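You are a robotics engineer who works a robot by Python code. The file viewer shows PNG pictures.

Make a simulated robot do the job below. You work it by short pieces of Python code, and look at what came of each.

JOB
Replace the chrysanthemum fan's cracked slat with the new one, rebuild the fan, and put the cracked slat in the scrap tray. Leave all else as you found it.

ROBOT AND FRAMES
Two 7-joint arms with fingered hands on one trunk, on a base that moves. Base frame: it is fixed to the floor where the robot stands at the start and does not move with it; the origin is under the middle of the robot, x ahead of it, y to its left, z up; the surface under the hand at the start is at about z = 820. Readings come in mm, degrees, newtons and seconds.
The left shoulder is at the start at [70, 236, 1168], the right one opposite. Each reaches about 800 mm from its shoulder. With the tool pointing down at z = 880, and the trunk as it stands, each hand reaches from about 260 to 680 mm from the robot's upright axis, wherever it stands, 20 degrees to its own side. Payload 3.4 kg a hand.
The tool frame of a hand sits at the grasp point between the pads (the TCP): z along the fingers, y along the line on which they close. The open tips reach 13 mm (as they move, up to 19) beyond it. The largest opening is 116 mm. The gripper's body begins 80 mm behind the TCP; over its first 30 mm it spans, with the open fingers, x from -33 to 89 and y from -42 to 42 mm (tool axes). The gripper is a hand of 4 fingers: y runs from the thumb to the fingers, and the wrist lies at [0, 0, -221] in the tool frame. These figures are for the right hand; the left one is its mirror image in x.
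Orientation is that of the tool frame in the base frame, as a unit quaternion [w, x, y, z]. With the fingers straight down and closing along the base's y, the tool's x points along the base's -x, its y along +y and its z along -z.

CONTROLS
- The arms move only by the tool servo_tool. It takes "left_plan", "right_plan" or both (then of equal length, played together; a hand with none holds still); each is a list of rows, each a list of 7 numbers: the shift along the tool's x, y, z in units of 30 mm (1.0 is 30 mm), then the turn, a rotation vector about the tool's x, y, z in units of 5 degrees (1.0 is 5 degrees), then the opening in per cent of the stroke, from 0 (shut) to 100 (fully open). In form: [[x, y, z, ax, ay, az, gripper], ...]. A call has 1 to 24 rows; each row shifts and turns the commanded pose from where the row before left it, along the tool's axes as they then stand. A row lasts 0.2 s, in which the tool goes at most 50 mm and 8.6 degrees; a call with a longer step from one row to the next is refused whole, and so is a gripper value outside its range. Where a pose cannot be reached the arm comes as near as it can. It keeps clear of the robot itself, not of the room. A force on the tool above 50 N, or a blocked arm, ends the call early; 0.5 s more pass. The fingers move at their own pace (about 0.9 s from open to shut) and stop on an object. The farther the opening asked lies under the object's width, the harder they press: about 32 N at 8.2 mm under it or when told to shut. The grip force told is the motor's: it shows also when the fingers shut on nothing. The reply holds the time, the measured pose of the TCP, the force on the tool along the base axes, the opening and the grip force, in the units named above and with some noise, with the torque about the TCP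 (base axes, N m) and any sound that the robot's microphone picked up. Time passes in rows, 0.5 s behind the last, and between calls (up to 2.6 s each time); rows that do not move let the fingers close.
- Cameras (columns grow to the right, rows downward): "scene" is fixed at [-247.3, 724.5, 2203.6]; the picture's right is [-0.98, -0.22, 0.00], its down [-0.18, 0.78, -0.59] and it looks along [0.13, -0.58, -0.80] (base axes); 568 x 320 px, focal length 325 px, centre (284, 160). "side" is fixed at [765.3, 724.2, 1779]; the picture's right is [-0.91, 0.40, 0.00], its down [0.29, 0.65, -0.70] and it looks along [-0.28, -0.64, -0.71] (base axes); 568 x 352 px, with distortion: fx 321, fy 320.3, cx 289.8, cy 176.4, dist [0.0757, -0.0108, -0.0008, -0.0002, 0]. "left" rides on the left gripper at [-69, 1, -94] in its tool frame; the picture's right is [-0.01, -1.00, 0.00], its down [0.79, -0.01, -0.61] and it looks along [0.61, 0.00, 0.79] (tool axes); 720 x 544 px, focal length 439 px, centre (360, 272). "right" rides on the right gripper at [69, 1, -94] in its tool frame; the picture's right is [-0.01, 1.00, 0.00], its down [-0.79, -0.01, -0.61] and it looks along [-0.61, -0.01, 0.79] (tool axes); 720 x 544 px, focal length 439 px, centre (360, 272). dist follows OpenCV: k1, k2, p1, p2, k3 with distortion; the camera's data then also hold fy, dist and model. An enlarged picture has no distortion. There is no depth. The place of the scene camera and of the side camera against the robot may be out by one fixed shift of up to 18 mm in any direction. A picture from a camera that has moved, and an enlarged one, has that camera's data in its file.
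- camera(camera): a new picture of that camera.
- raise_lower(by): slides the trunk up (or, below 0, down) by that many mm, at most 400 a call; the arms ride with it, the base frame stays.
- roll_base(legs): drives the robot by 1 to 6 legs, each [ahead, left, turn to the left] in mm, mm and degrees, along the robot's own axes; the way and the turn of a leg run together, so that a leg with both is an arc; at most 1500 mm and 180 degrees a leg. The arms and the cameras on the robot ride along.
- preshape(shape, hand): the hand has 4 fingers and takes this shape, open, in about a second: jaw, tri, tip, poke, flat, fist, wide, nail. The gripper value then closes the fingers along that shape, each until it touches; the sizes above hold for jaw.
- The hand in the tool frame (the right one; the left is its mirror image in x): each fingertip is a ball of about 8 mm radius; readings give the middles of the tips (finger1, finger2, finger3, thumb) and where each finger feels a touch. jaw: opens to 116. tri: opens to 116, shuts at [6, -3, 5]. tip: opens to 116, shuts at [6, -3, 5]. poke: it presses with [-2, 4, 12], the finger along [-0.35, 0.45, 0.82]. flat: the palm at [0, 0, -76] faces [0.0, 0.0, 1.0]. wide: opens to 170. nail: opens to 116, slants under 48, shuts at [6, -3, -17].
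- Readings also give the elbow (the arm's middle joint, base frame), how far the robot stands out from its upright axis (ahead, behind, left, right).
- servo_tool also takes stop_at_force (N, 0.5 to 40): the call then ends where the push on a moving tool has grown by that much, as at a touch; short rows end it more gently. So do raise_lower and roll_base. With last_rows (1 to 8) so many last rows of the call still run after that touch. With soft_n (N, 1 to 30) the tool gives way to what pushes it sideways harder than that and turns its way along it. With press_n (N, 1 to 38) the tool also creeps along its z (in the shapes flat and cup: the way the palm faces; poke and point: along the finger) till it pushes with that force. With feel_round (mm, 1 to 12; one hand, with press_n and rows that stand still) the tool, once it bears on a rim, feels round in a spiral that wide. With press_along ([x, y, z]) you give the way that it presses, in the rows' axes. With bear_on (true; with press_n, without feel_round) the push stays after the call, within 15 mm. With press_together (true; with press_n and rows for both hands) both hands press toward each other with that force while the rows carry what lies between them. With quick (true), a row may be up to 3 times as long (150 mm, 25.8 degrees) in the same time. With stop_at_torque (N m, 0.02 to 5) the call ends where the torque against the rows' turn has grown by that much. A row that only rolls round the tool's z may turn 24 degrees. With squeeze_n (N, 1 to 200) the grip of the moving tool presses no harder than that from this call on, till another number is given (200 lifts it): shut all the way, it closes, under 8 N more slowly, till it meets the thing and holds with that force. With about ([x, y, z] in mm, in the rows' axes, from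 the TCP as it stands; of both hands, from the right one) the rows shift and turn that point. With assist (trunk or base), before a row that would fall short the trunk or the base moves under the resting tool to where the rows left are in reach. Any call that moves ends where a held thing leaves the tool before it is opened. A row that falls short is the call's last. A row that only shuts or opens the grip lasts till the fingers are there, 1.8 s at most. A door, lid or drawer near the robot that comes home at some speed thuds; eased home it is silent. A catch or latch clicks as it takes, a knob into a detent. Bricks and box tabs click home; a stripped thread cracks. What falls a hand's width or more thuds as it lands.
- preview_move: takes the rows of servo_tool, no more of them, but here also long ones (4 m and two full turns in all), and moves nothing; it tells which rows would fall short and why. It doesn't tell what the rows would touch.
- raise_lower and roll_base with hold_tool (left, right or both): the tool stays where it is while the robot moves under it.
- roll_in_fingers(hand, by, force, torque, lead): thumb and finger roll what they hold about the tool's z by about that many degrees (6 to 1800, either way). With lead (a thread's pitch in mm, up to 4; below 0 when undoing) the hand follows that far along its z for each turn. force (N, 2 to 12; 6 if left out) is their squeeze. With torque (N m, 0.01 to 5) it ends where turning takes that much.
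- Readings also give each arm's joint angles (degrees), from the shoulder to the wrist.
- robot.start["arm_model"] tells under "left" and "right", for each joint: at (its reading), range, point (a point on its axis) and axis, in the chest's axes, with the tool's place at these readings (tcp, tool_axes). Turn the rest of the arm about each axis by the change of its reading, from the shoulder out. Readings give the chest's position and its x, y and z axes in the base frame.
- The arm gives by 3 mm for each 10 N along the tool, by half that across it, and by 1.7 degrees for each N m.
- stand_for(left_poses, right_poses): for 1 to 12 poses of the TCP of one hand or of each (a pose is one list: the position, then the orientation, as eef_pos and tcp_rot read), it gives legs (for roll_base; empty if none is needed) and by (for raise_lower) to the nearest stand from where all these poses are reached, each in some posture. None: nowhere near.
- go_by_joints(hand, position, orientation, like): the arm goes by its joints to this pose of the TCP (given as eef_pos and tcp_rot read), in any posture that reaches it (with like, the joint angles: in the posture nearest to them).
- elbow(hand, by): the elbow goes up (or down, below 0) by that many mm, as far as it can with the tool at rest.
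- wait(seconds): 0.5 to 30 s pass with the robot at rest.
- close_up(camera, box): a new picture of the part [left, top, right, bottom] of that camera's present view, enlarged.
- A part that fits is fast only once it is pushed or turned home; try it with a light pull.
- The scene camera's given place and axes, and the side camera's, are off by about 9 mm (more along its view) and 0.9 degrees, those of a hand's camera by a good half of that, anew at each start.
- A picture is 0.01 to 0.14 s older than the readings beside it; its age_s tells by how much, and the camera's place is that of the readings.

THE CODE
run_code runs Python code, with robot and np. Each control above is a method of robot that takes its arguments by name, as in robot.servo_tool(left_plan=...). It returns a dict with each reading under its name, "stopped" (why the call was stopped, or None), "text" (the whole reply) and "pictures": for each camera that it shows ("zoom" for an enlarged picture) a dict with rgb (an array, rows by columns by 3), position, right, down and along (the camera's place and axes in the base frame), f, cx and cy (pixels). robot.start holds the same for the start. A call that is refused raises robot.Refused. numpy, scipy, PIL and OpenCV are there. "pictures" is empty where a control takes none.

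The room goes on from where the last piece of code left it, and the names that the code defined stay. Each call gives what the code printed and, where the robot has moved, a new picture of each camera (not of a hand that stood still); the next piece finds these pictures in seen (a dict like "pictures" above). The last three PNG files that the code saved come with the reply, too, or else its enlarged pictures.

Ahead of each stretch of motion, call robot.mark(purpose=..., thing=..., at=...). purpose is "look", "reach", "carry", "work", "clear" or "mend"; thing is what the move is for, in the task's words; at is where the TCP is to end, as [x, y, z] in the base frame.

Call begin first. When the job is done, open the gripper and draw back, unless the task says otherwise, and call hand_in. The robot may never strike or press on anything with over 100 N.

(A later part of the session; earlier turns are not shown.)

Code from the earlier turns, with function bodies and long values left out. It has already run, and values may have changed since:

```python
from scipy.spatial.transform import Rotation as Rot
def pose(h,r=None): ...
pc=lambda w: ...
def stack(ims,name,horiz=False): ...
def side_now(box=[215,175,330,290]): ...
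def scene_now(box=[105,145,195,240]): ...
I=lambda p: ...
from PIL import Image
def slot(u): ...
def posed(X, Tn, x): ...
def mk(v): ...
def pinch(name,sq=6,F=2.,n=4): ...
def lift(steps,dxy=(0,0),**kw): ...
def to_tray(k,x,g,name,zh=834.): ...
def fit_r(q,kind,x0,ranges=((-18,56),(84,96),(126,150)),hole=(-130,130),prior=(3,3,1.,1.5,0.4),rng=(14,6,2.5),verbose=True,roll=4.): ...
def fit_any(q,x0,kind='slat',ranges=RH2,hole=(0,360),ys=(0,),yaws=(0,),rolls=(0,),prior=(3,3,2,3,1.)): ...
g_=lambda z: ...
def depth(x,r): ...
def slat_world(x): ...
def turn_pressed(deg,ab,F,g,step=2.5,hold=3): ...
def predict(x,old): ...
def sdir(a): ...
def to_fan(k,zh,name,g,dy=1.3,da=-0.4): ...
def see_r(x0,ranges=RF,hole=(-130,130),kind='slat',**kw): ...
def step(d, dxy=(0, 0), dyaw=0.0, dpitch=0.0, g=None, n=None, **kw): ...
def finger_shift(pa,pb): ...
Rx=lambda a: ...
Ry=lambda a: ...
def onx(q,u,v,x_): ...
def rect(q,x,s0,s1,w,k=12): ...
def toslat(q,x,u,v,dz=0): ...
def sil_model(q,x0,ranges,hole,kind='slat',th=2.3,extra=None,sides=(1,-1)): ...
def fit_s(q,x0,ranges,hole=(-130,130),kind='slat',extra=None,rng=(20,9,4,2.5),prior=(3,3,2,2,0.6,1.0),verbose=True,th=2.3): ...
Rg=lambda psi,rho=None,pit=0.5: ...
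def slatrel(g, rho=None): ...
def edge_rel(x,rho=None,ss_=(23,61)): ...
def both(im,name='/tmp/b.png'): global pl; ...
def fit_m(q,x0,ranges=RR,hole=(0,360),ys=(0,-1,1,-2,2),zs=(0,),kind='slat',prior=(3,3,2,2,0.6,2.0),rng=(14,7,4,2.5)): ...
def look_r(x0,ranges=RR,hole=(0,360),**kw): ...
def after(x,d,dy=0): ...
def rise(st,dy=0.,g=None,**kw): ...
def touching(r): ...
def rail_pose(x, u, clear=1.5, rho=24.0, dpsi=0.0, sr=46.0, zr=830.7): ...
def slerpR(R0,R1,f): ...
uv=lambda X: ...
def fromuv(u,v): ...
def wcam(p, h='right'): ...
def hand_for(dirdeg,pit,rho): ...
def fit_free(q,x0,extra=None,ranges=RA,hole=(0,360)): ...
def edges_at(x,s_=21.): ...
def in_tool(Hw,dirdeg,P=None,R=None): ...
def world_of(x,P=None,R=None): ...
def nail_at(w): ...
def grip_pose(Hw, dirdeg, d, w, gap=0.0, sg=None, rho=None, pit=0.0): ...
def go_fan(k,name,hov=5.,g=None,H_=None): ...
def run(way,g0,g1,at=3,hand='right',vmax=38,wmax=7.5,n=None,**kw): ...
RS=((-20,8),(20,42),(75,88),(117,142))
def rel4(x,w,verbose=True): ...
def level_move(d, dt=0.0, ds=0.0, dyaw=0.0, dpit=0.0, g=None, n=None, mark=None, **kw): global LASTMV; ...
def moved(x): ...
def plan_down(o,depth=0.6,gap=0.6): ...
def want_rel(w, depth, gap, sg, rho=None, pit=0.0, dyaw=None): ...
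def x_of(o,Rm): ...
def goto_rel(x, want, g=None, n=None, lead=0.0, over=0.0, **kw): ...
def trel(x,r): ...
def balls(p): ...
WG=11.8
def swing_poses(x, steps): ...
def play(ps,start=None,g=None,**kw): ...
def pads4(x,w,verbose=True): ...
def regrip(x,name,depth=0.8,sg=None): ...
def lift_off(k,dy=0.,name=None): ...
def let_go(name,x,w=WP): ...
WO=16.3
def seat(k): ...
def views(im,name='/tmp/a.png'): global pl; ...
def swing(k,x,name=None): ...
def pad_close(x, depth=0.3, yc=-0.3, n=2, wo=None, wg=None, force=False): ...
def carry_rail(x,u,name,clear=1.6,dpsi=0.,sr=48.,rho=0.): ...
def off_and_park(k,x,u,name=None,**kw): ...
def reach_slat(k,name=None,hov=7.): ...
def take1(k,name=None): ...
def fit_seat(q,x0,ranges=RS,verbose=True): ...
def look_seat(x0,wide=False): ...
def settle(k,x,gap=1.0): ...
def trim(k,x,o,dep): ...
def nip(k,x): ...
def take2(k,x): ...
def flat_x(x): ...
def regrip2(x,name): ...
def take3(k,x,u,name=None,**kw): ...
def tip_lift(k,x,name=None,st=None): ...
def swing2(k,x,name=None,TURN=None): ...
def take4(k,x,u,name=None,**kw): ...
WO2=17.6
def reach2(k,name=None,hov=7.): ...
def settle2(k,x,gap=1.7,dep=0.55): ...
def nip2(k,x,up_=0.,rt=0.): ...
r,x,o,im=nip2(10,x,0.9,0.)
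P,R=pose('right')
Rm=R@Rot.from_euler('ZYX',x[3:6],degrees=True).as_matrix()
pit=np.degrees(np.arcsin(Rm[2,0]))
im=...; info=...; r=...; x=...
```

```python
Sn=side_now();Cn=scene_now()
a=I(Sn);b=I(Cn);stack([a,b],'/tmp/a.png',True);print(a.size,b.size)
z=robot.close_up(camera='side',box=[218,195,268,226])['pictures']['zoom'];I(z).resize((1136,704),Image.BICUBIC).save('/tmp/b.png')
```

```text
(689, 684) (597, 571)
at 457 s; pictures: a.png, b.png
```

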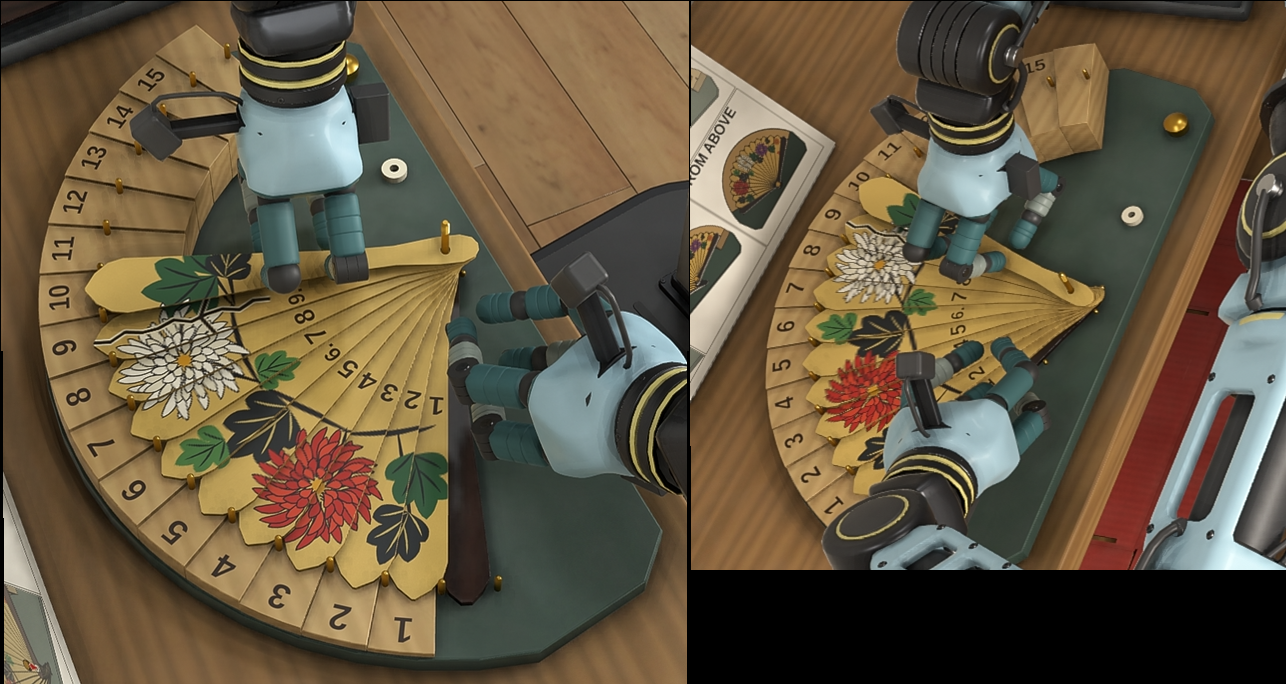

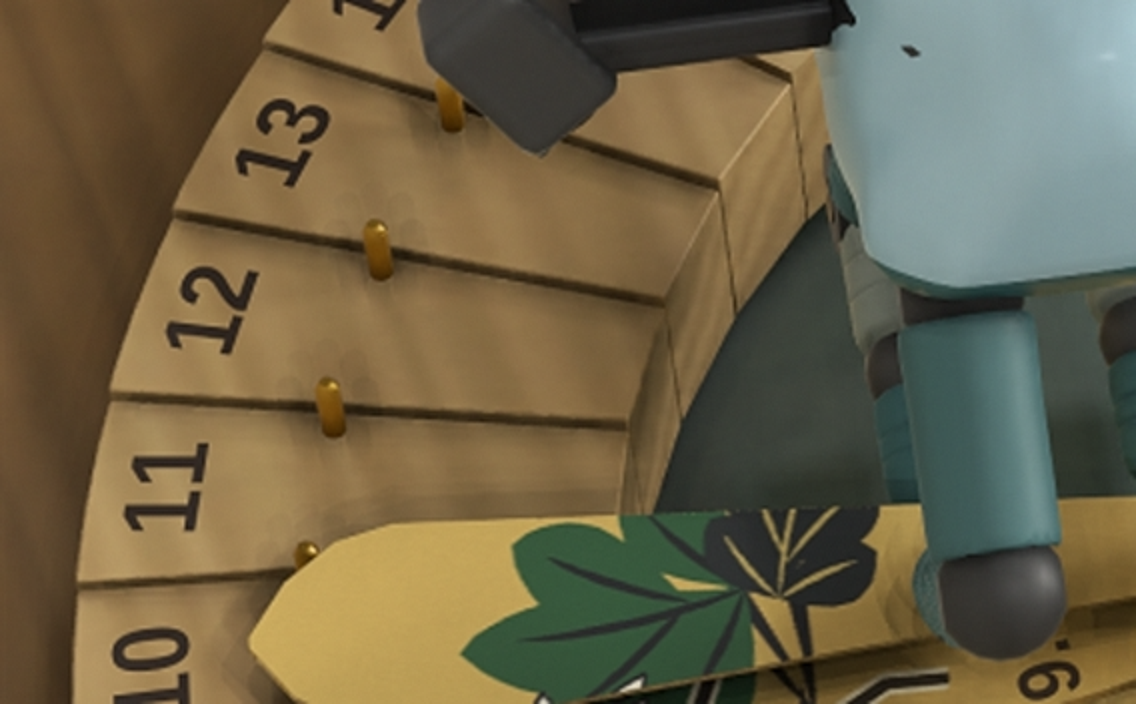

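```python
P,R=pose('right');Hw,dr=world_of(x)
xs=in_tool(np.r_[Hw[:2],Hw[2]-2.9],dr-1.3);print(xs.round(2))
want=want_rel(WO,-1.5,1.4,87.5,pit=0.3)
Rm=Rot.from_euler('ZYX',xs[3:6],degrees=True).as_matrix();Rt=Rm@want[1].T;Pt=xs[:3]-Rt@want[0];print(R@Pt,np.degrees(Rot.from_matrix(Rt).as_rotvec()))
robot.mark(purpose='mend',thing='slat 10: let it back into its seat and grip again',at=(P+R@Pt).tolist())
r=play([(Pt*f,slerpR(np.eye(3),Rt,f)) for f in (0.25,0.55,0.8,0.95,1.)],g=[pc(WG),pc(15.),pc(WO2),pc(WO2),pc(WO2)])
p,x,g,info,im=look_seat(x_of(*want),wide=True);o=rel4(x,WO);slat_world(x);print(r['stopped'],touching(r),r['right_wrist_force'],r['right_grip_width']);views(im)
```

```text
[-88.47  -8.17  -8.7    5.13  -2.27 -17.96]
[-1.08 -0.91 -4.52] [ 0.79 -3.3   0.96]
  hole [-88.49  -8.46  -8.43] yaw 1.60 pitch 2.80 roll -30.8 | at grip y -6.00 z -12.76 {'n': 176, 'inl': 168, 'med': 0.29}
  inner: nail gap 0.46 depth 0.55 | pad gap 6.04 depth 7.77   outer: nail gap -0.52 depth 1.60 | pad gap 1.32 depth 8.82
  world: hole [463.22 105.42 862.13] dir -13.5 tilt [ 2.64 12.12]
None [3] [-0.6, 0.3, 3.5] 17.9
at 459 s; pictures: scene, right, side, a.png
```

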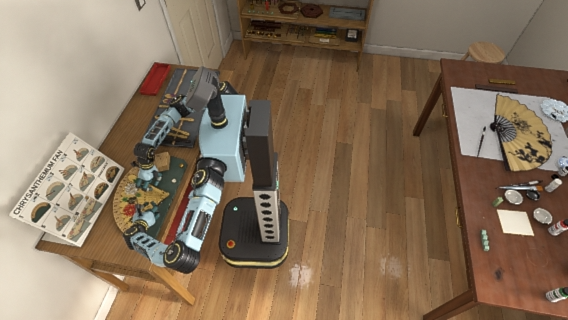

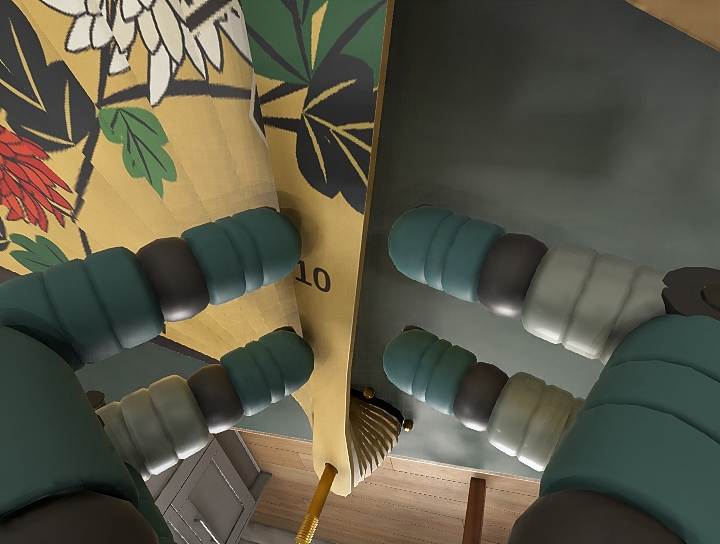

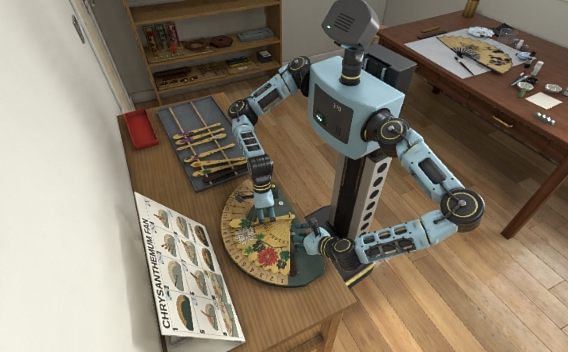

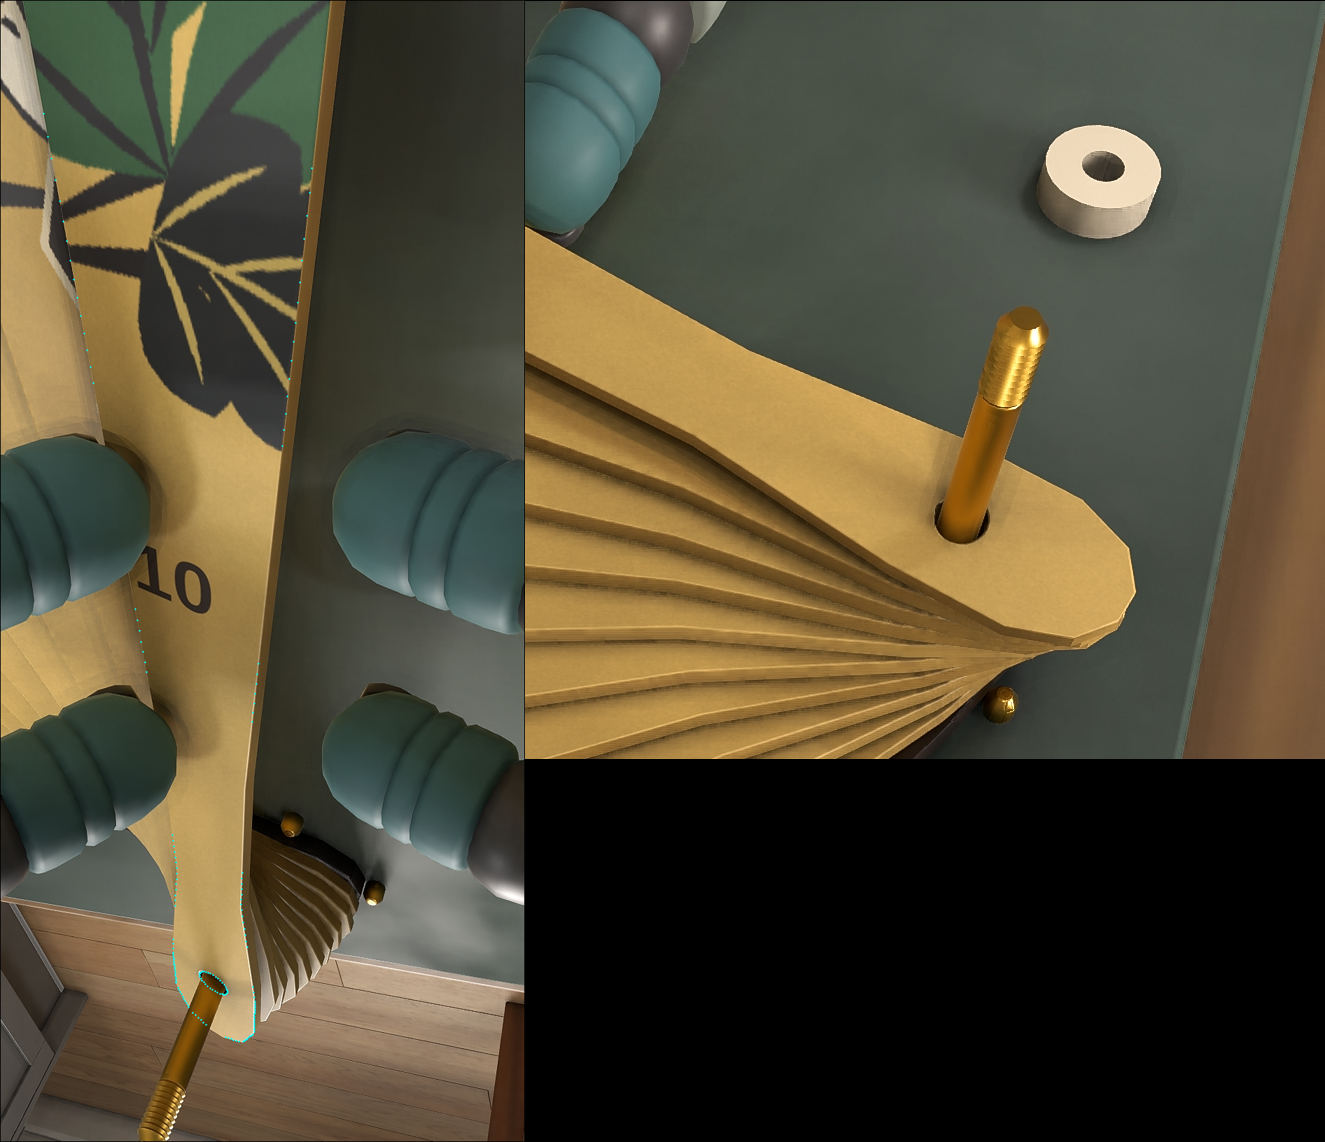

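```python
z=robot.close_up(camera='side',box=[218,208,268,239])['pictures']['zoom'];a=I(z).resize((1136,704),Image.BICUBIC)
z=robot.close_up(camera='scene',box=[112,165,152,187.5])['pictures']['zoom'];b=I(z).resize((1136,640),Image.BICUBIC)
stack([a,b],'/tmp/b.png')
I(robot.camera(camera='left')['pictures']['left']).save('/tmp/c.png')
trel(x,r);print(r['right_touch'],r['right_fingertips'])
```

```text
touches in slat frame [None, None, None, [107.9, -9.5, -1.0]]
[None, None, None, [19.7, -13.6, -10.5]] [[19.2, 16.5, -16.4], [-19.2, 17.4, -17.1], [-20.0, -16.8, -16.9], [19.1, -16.9, -16.3]]
at 459 s; pictures: b.png, c.png
```

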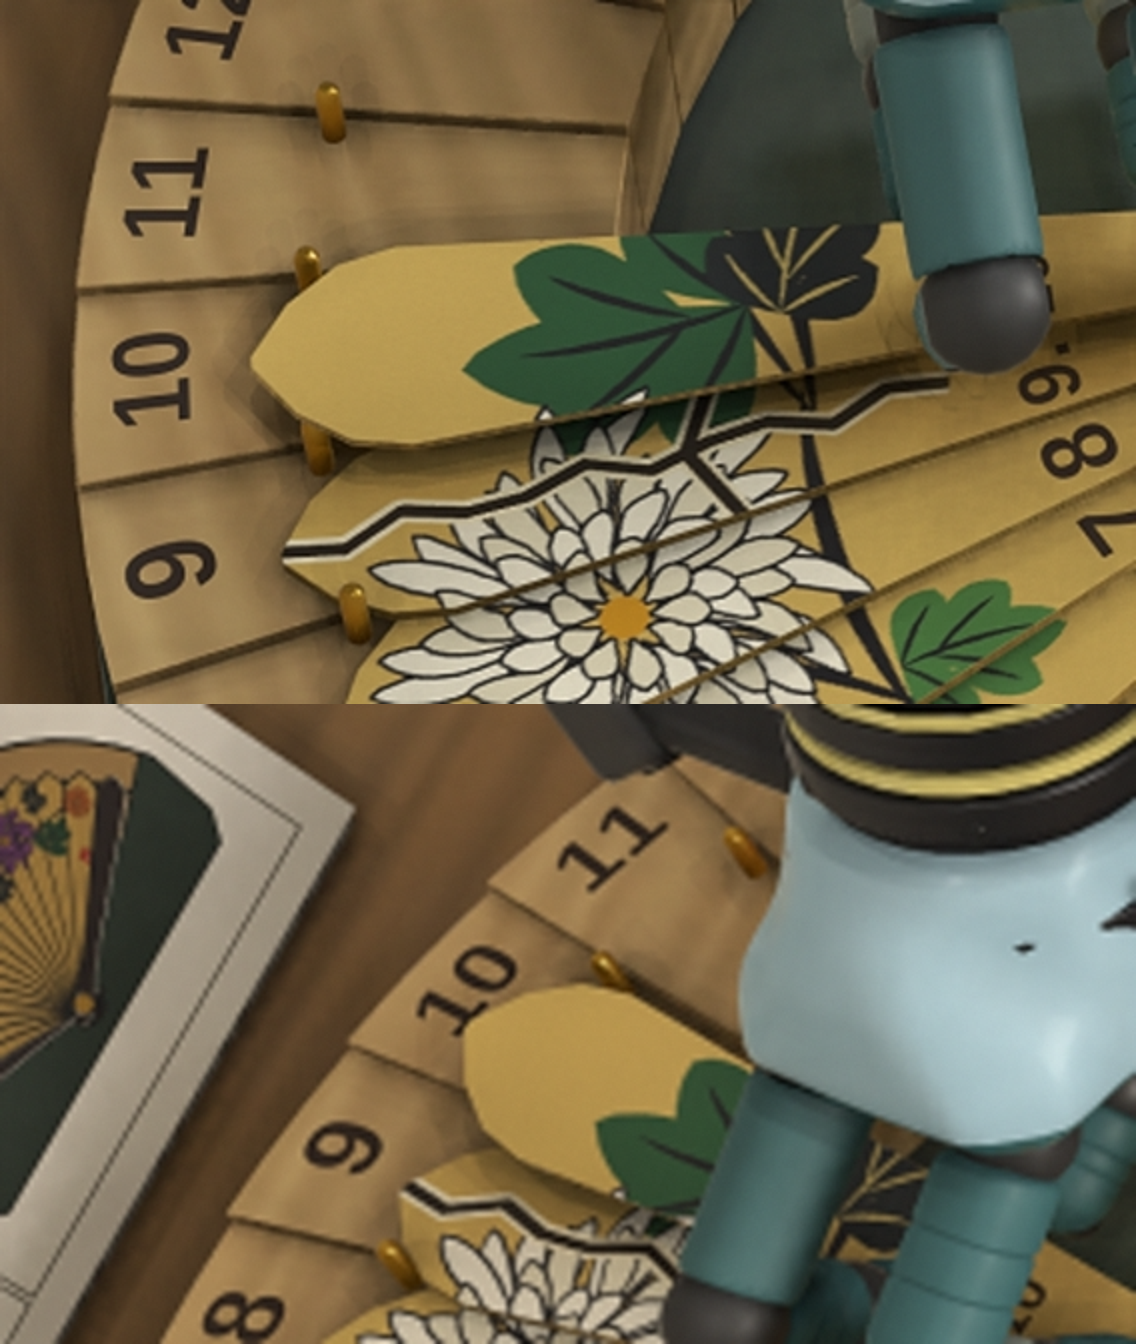

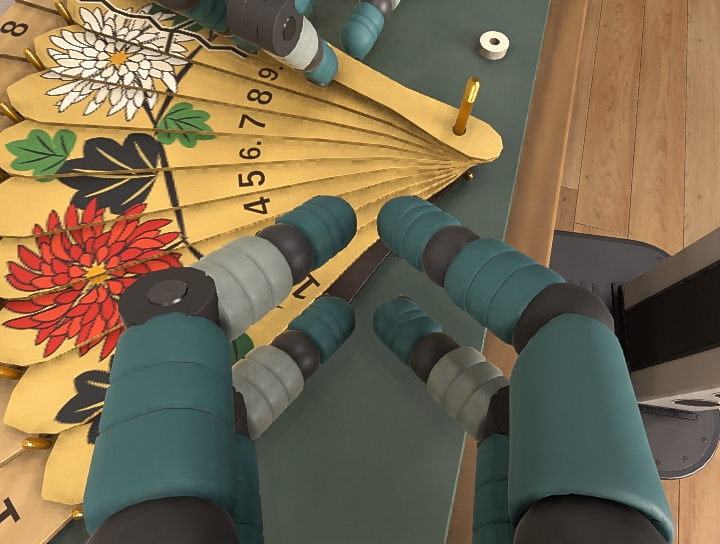

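```python
r=level_move(-0.3,dt=2.8,n=2)
p,x,g,info,im=look_seat(in_tool(seat(10)[0],-15.3),wide=True);o=rel4(x,WO);slat_world(x);print(r['stopped'],touching(r),r['right_wrist_force'],r['right_grip_width']);views(im)
z=robot.close_up(camera='side',box=[218,208,268,239])['pictures']['zoom'];I(z).save('/tmp/b.png')
```

```text
hole [-88.69  -9.42  -6.65] yaw 1.73 pitch 2.81 roll -24.2 | at grip y -6.74 z -11.00 {'n': 177, 'inl': 168, 'med': 0.31}
  inner: nail gap -1.11 depth 0.19 | pad gap 8.20 depth 3.96   outer: nail gap -2.15 depth 1.42 | pad gap 3.54 depth 5.19
  world: hole [463.32 105.41 860.94] dir -13.7 tilt [2.61 5.51]
None [3] [1.5, 1.2, 3.7] 17.9
at 460 s; pictures: scene, side, a.png, b.png
```

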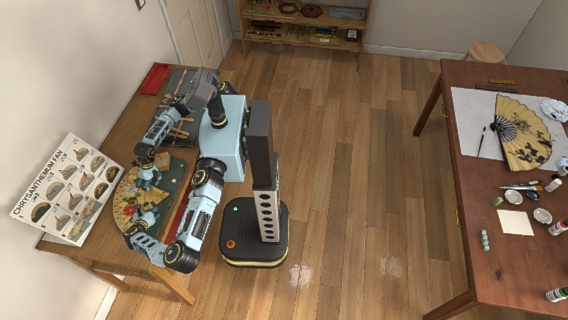

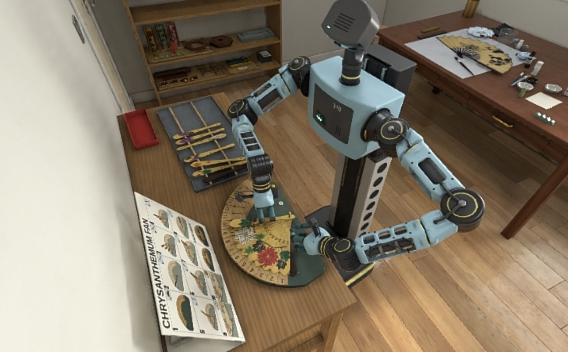

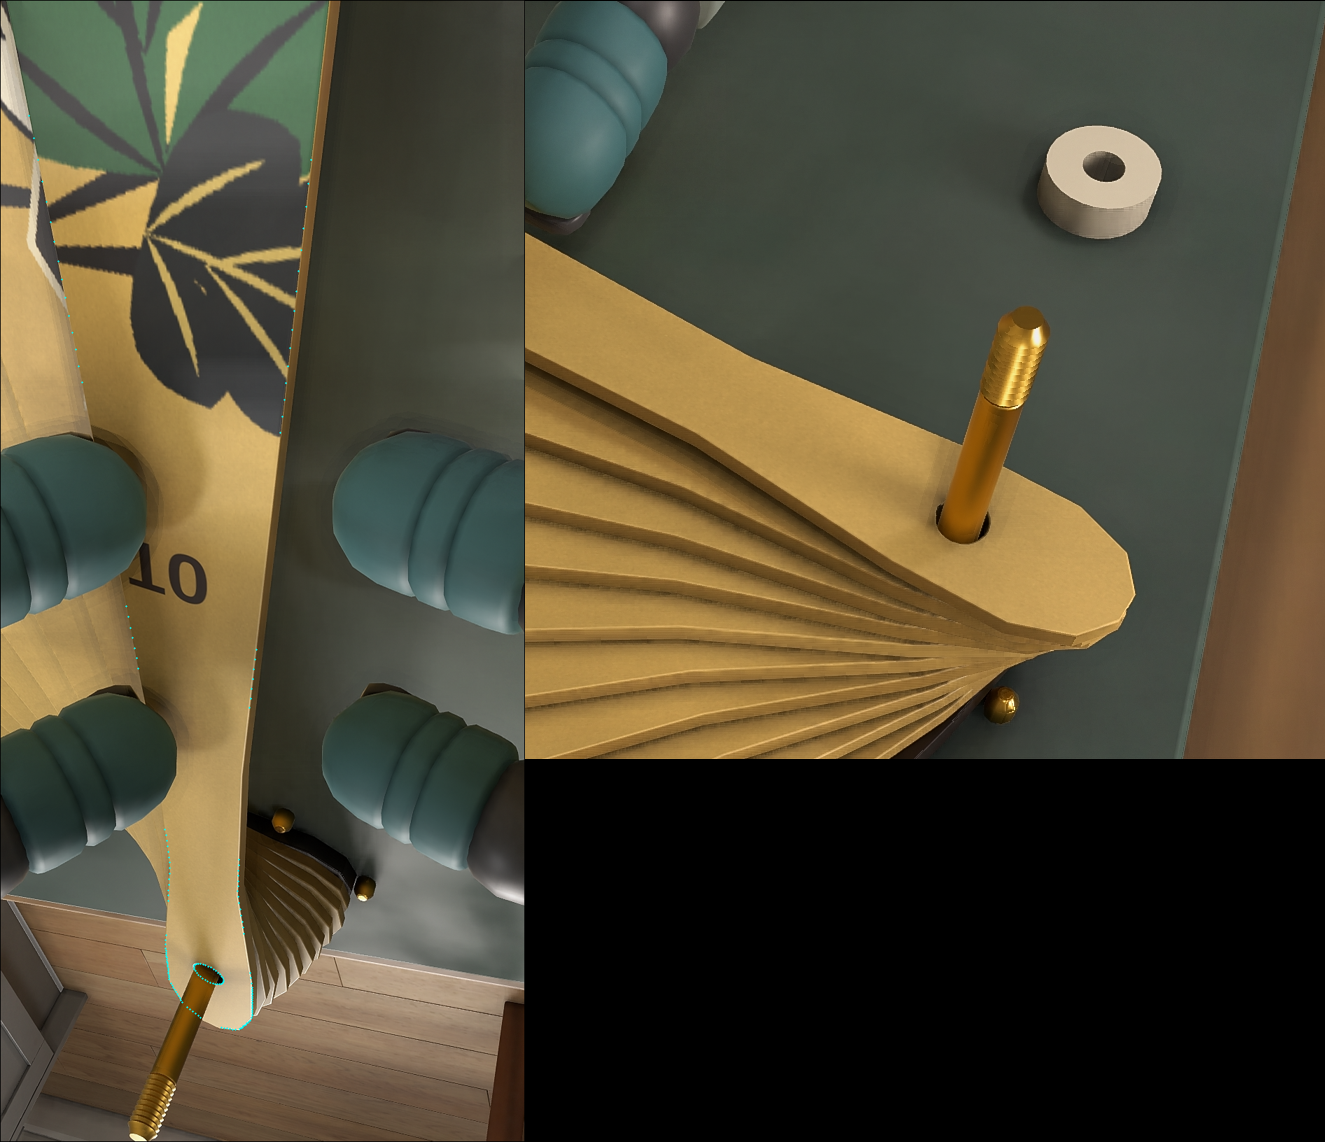

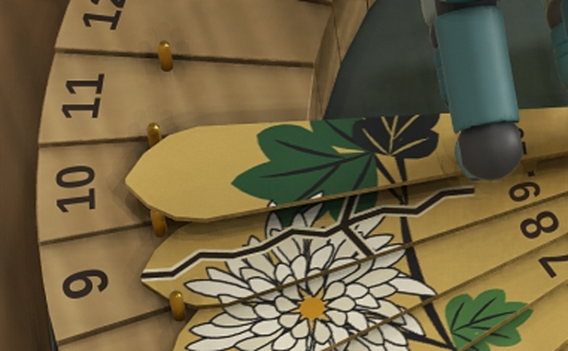

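```python
r=level_move(-3.0,dt=0.,n=3)
p,x,g,info,im=look_r(x+[0,1,2.5,0.5,-0.5,4],ranges=RS,hole=(0,360),ys=(0,-1.5,1.5,3),zs=(0,2,-2,4),prior=(3,3,3,3,3.0,8.0));o=rel4(x,WO);slat_world(x);print(r['stopped'],touching(r),r['right_wrist_force'],r['right_grip_width']);views(im)
z=robot.close_up(camera='side',box=[218,208,268,239])['pictures']['zoom'];I(z).save('/tmp/b.png')
```

```text
hole [-87.28  -8.79  -4.01] yaw 3.72 pitch 2.56 roll -19.9 | at grip y -3.13 z -7.90 {'n': 172, 'inl': 128, 'med': 0.62}
  inner: nail gap 0.71 depth -3.16 | pad gap 6.68 depth -1.63   outer: nail gap 0.75 depth -2.41 | pad gap 0.94 depth -0.88
  world: hole [463.57 104.16 859.89] dir -15.5 tilt [1.64 1.4 ]
None [] [0.7, -0.1, -0.5] 17.7
at 461 s; pictures: scene, side, a.png, b.png
```

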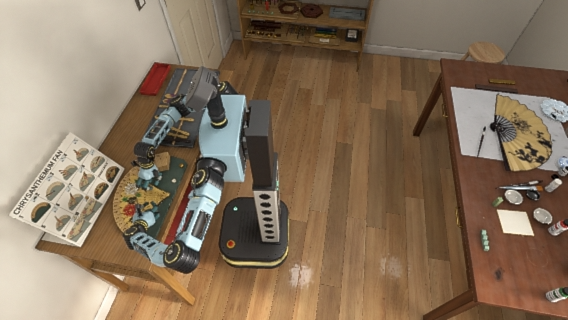

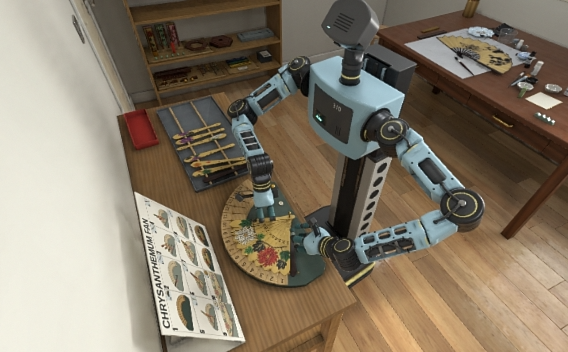

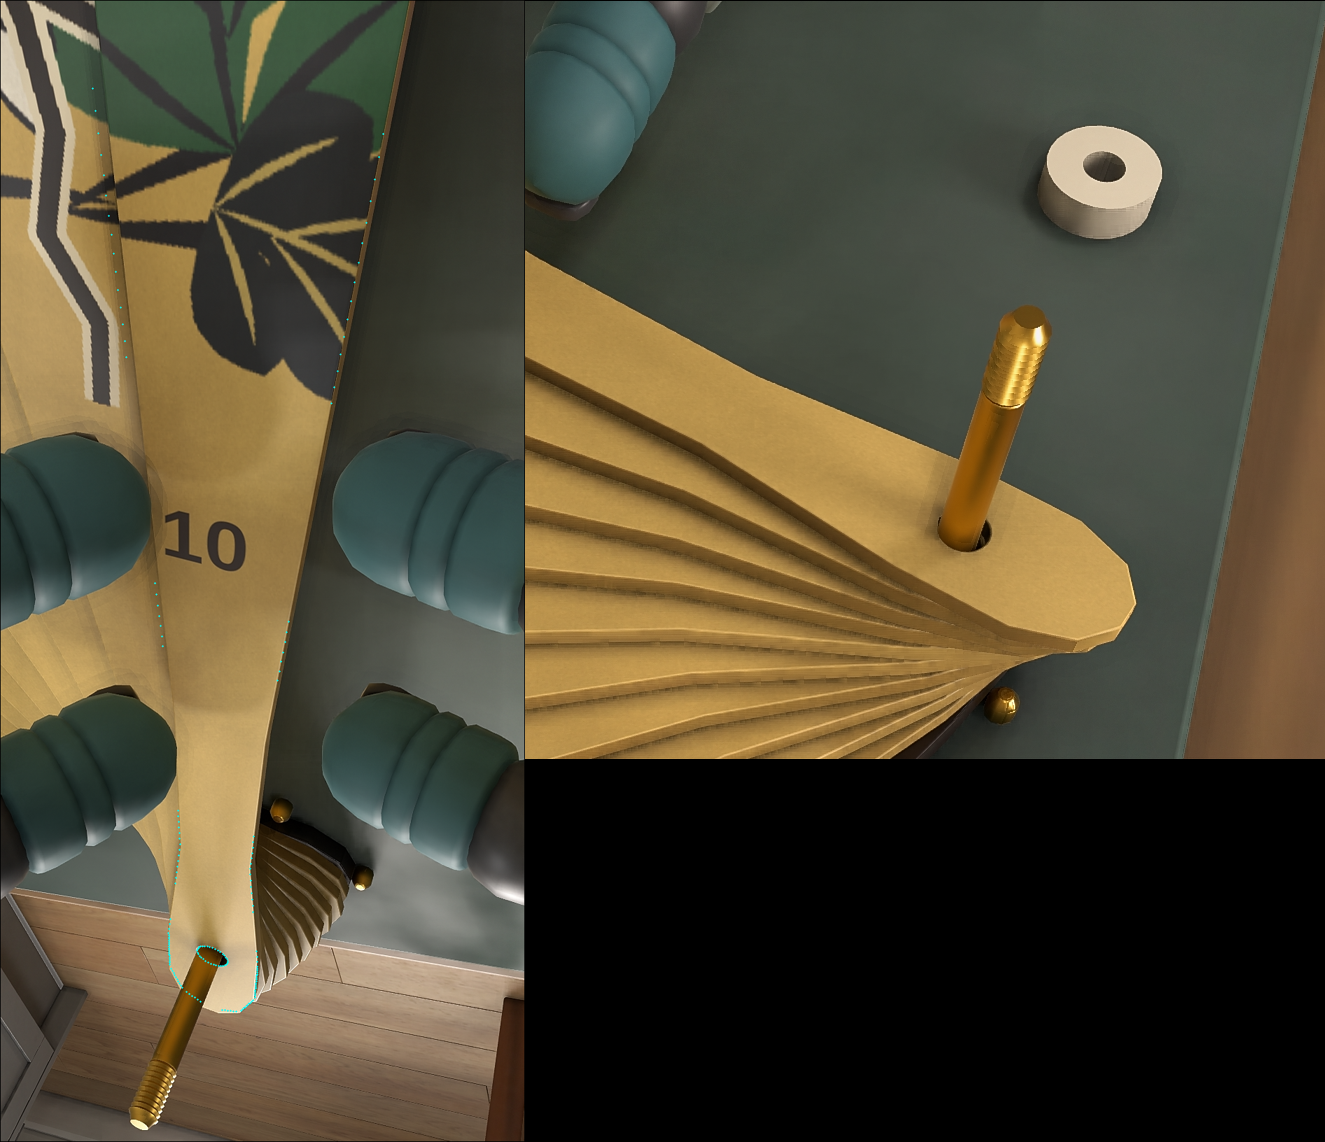

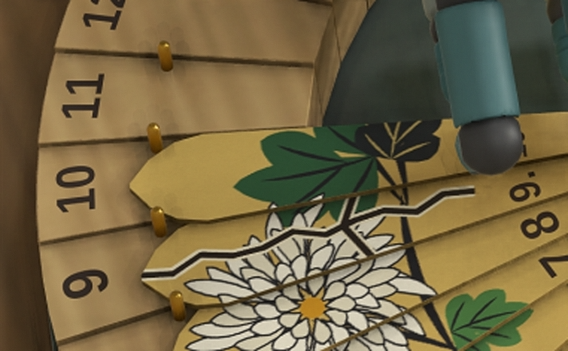

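```python
p,x,g,info,im=look_seat(in_tool(seat(10)[0]+[-0.8,-2,-0.4],-15.4),wide=True);o=rel4(x,WO);slat_world(x);views(im)
def edge_depth(o): 
    v=(o[:,1].mean()+0.335*o[:,0].mean(),o[1,3]-0.335*o[1,2]);print('  at the edges: nail %.2f pad %.2f | centring %.2f'%(*v,(o[1,0]-o[1,2])/2));return v
edge_depth(o)
if info['inl']>0.85*info['n']:
    want=want_rel(WO,0.3,1.4,87.,rho=17.8,pit=0.3)
    r=goto_rel(x,want,n=4)
    p,x,g,info,im=look_seat(x_of(*want));o=rel4(x,WO);print('  w',r['right_grip_width'],r['right_wrist_force'],touching(r));edge_depth(o);views(im)
```

```text
hole [-88.31  -8.9   -3.43] yaw 3.93 pitch 1.29 roll -19.6 | at grip y -2.86 z -5.42 {'n': 176, 'inl': 157, 'med': 0.24}
  inner: nail gap 0.15 depth -5.13 | pad gap 7.11 depth -3.80   outer: nail gap 0.04 depth -5.20 | pad gap 1.53 depth -3.87
  world: hole [462.63 104.65 859.37] dir -15.3 tilt [0.37 1.12]
  at the edges: nail -5.13 pad -4.38 | centring -0.74
  move: down 5.13 side [-0.71 -0.88  0.31] turn [-1.89  0.13 -0.22]
  hole [-87.32 -10.32  -7.92] yaw 4.53 pitch 1.83 roll -18.4 | at grip y -3.44 z -10.71 {'n': 176, 'inl': 146, 'med': 0.34}
  hole [-88.04 -10.37  -7.55] yaw 4.45 pitch 1.22 roll -17.5 | at grip y -3.54 z -9.42 {'n': 176, 'inl': 159, 'med': 0.24}
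  inner: nail gap 0.76 depth -0.74 | pad gap 6.54 depth -0.53   outer: nail gap 0.97 depth -0.86 | pad gap 0.64 depth -0.65
  w 17.7 [0.6, -0.4, 0.6] []
  at the edges: nail -0.51 pad -0.86 | centring 0.16
at 462 s; pictures: scene, right, side, a.png
```

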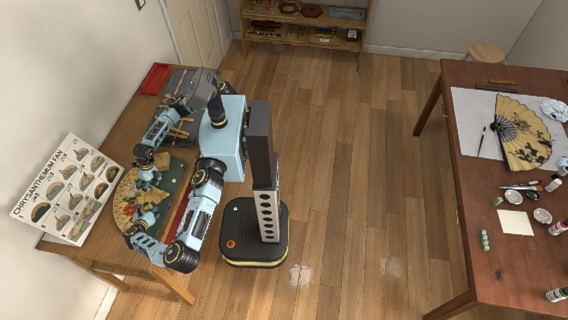

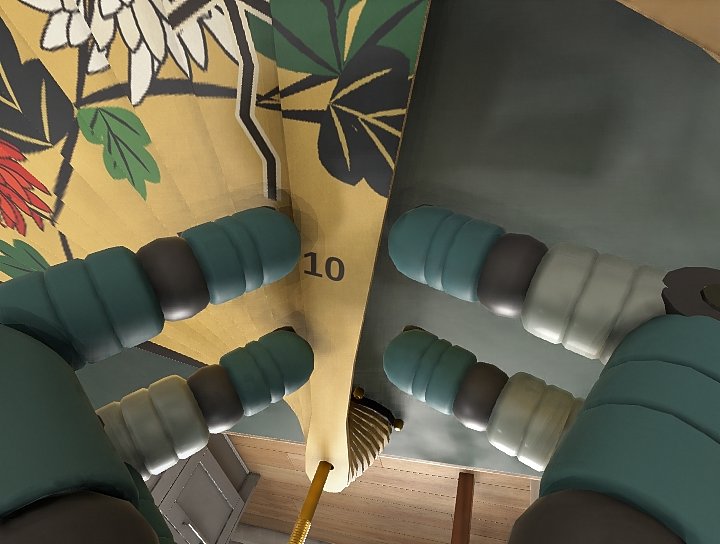

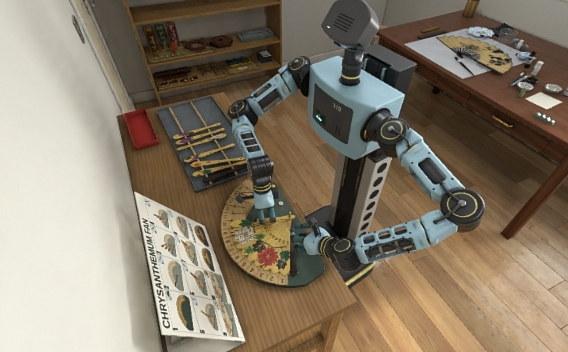

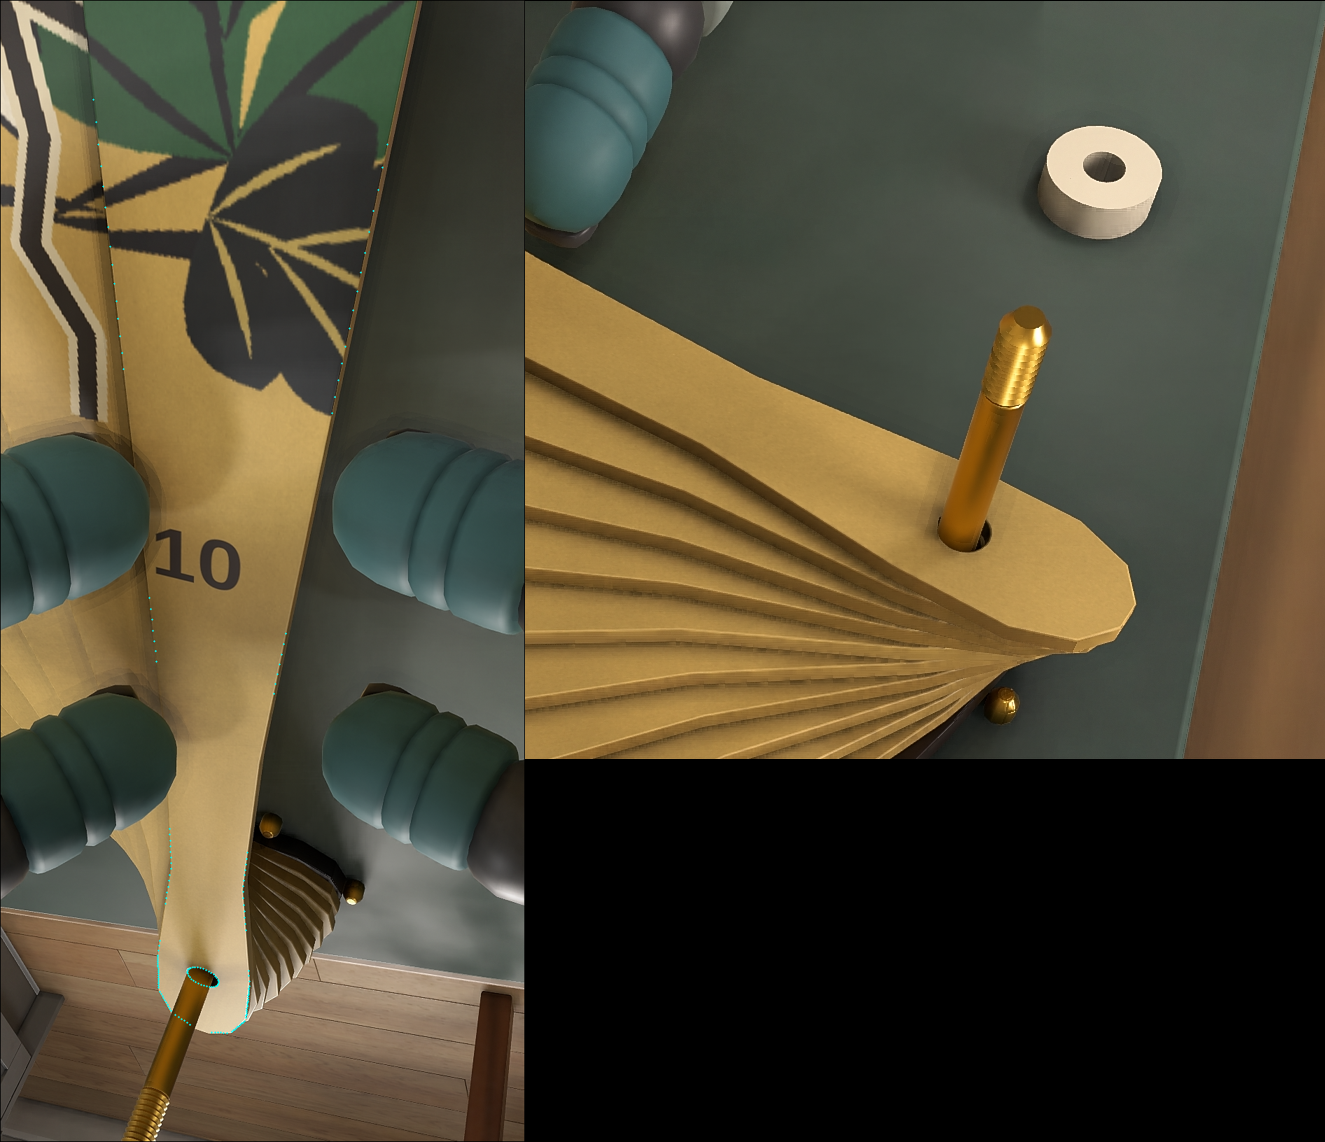

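```python
r=level_move(1.15,dt=-0.35,n=1)
p,x,g,info,im=look_seat(moved(x));o=rel4(x,WO);print(touching(r),r['right_wrist_force']);nd,pd=edge_depth(o)
if info['inl']>0.8*info['n'] and 0.55<nd<1.35 and 0.9<o[:,0].mean()<2.0:
    r,x,o,im=nip2(10,x);edge_depth(o)
views(im)
```

```text
hole [-88.16 -10.88  -8.7 ] yaw 4.46 pitch 1.18 roll -17.5 | at grip y -4.02 z -10.52 {'n': 176, 'inl': 160, 'med': 0.25}
  inner: nail gap 0.62 depth 0.47 | pad gap 6.66 depth 0.64   outer: nail gap 0.83 depth 0.33 | pad gap 0.76 depth 0.50
[] [0.7, 0.0, 0.3]
  at the edges: nail 0.64 pad 0.24 | centring 0.03
at 462 s; pictures: scene, side, a.png
```

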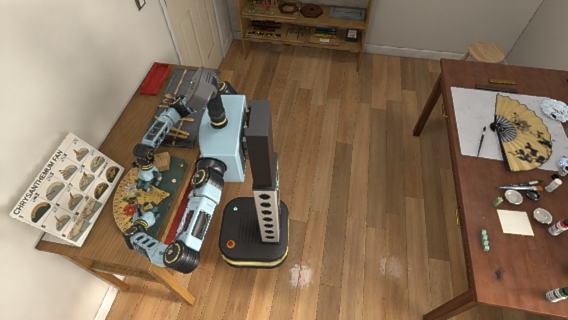

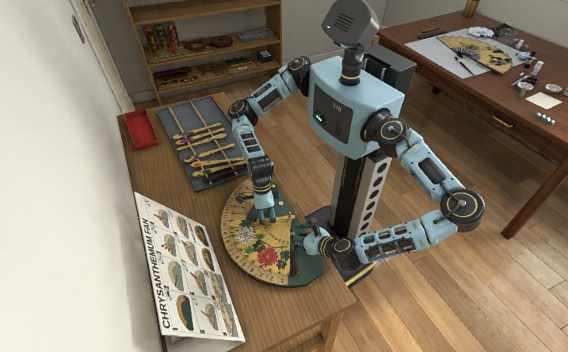

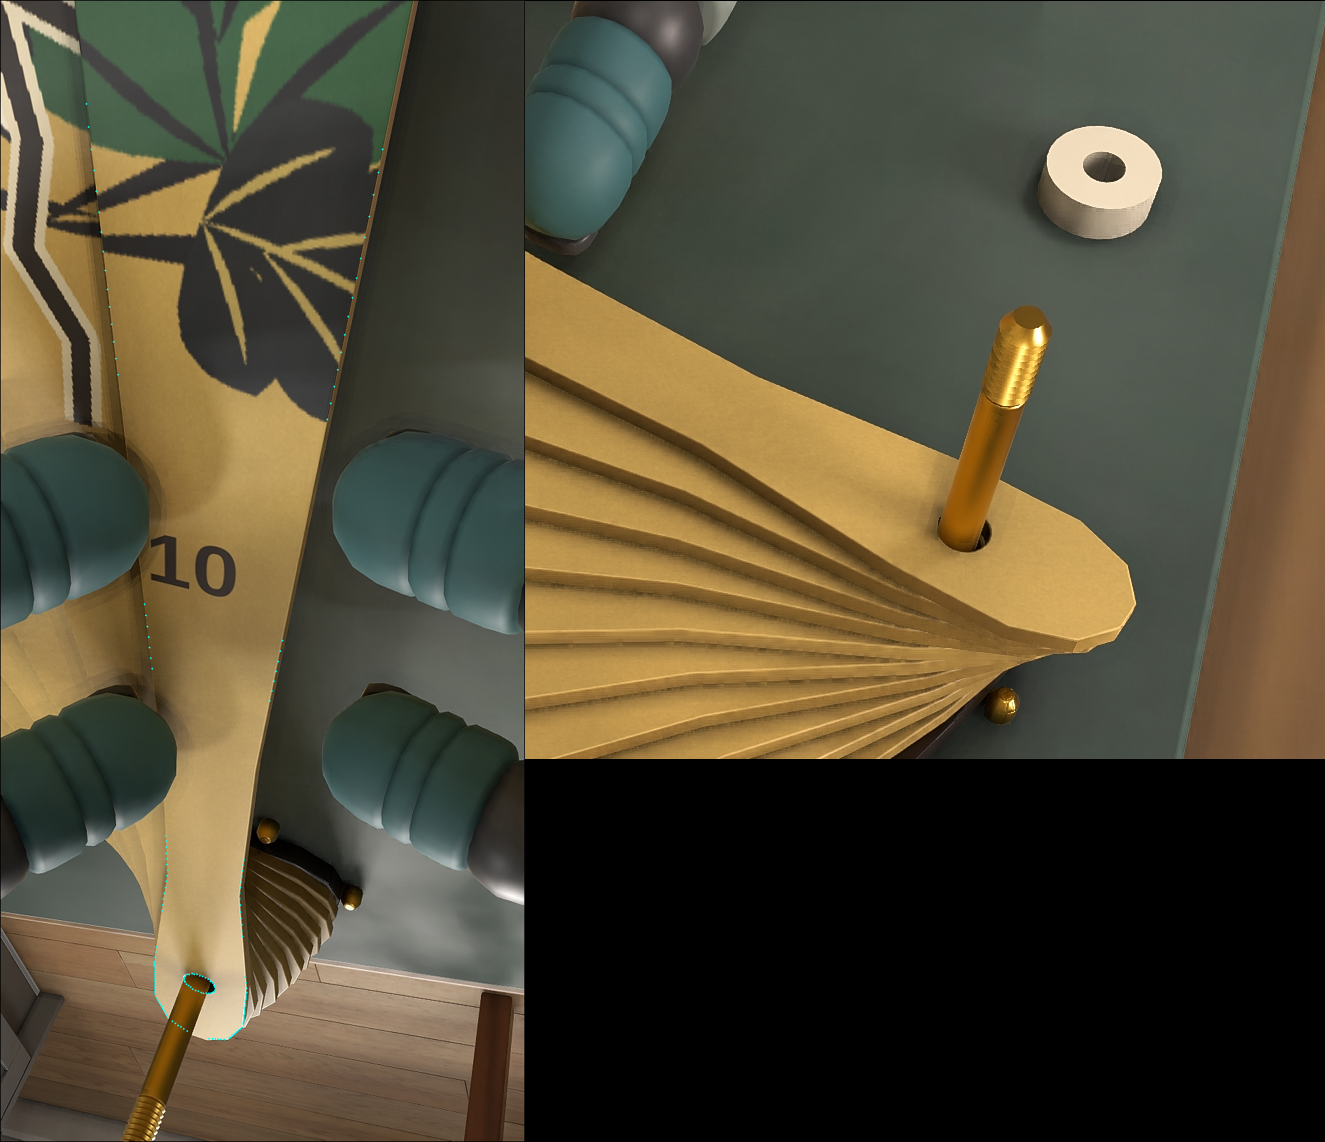

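```python
r,x,o,im=nip2(10,x,-0.1,-0.7);edge_depth(o);views(im);print(r['right_touch'])
```

```text
hole [-87.75 -10.23  -9.85] yaw 4.46 pitch 0.99 roll -17.5 | at grip y -3.40 z -11.37 {'n': 176, 'inl': 162, 'med': 0.28}
  inner: nail gap -0.64 depth 1.84 | pad gap 3.71 depth 0.64   outer: nail gap -0.47 depth 1.58 | pad gap -2.15 depth 0.38
  touches in slat frame [[109.7, 9.9, -0.7], None, [69.0, -7.1, -1.9], [105.6, -10.3, -1.1]]
   None w 14.4 g 2.9 F [-0.03, -0.19, 1.55] [[19.0, 14.7, -18.1], [-18.8, 13.3, -17.9], [-18.9, -14.8, -18.1], [19.4, -15.0, -18.3]]
  at the edges: nail 1.52 pad 1.10 | centring 0.84
[[20.8, 8.0, -16.2], None, [-18.4, -11.6, -11.5], [18.3, -11.6, -10.4]]
at 464 s; pictures: scene, right, side, a.png
```

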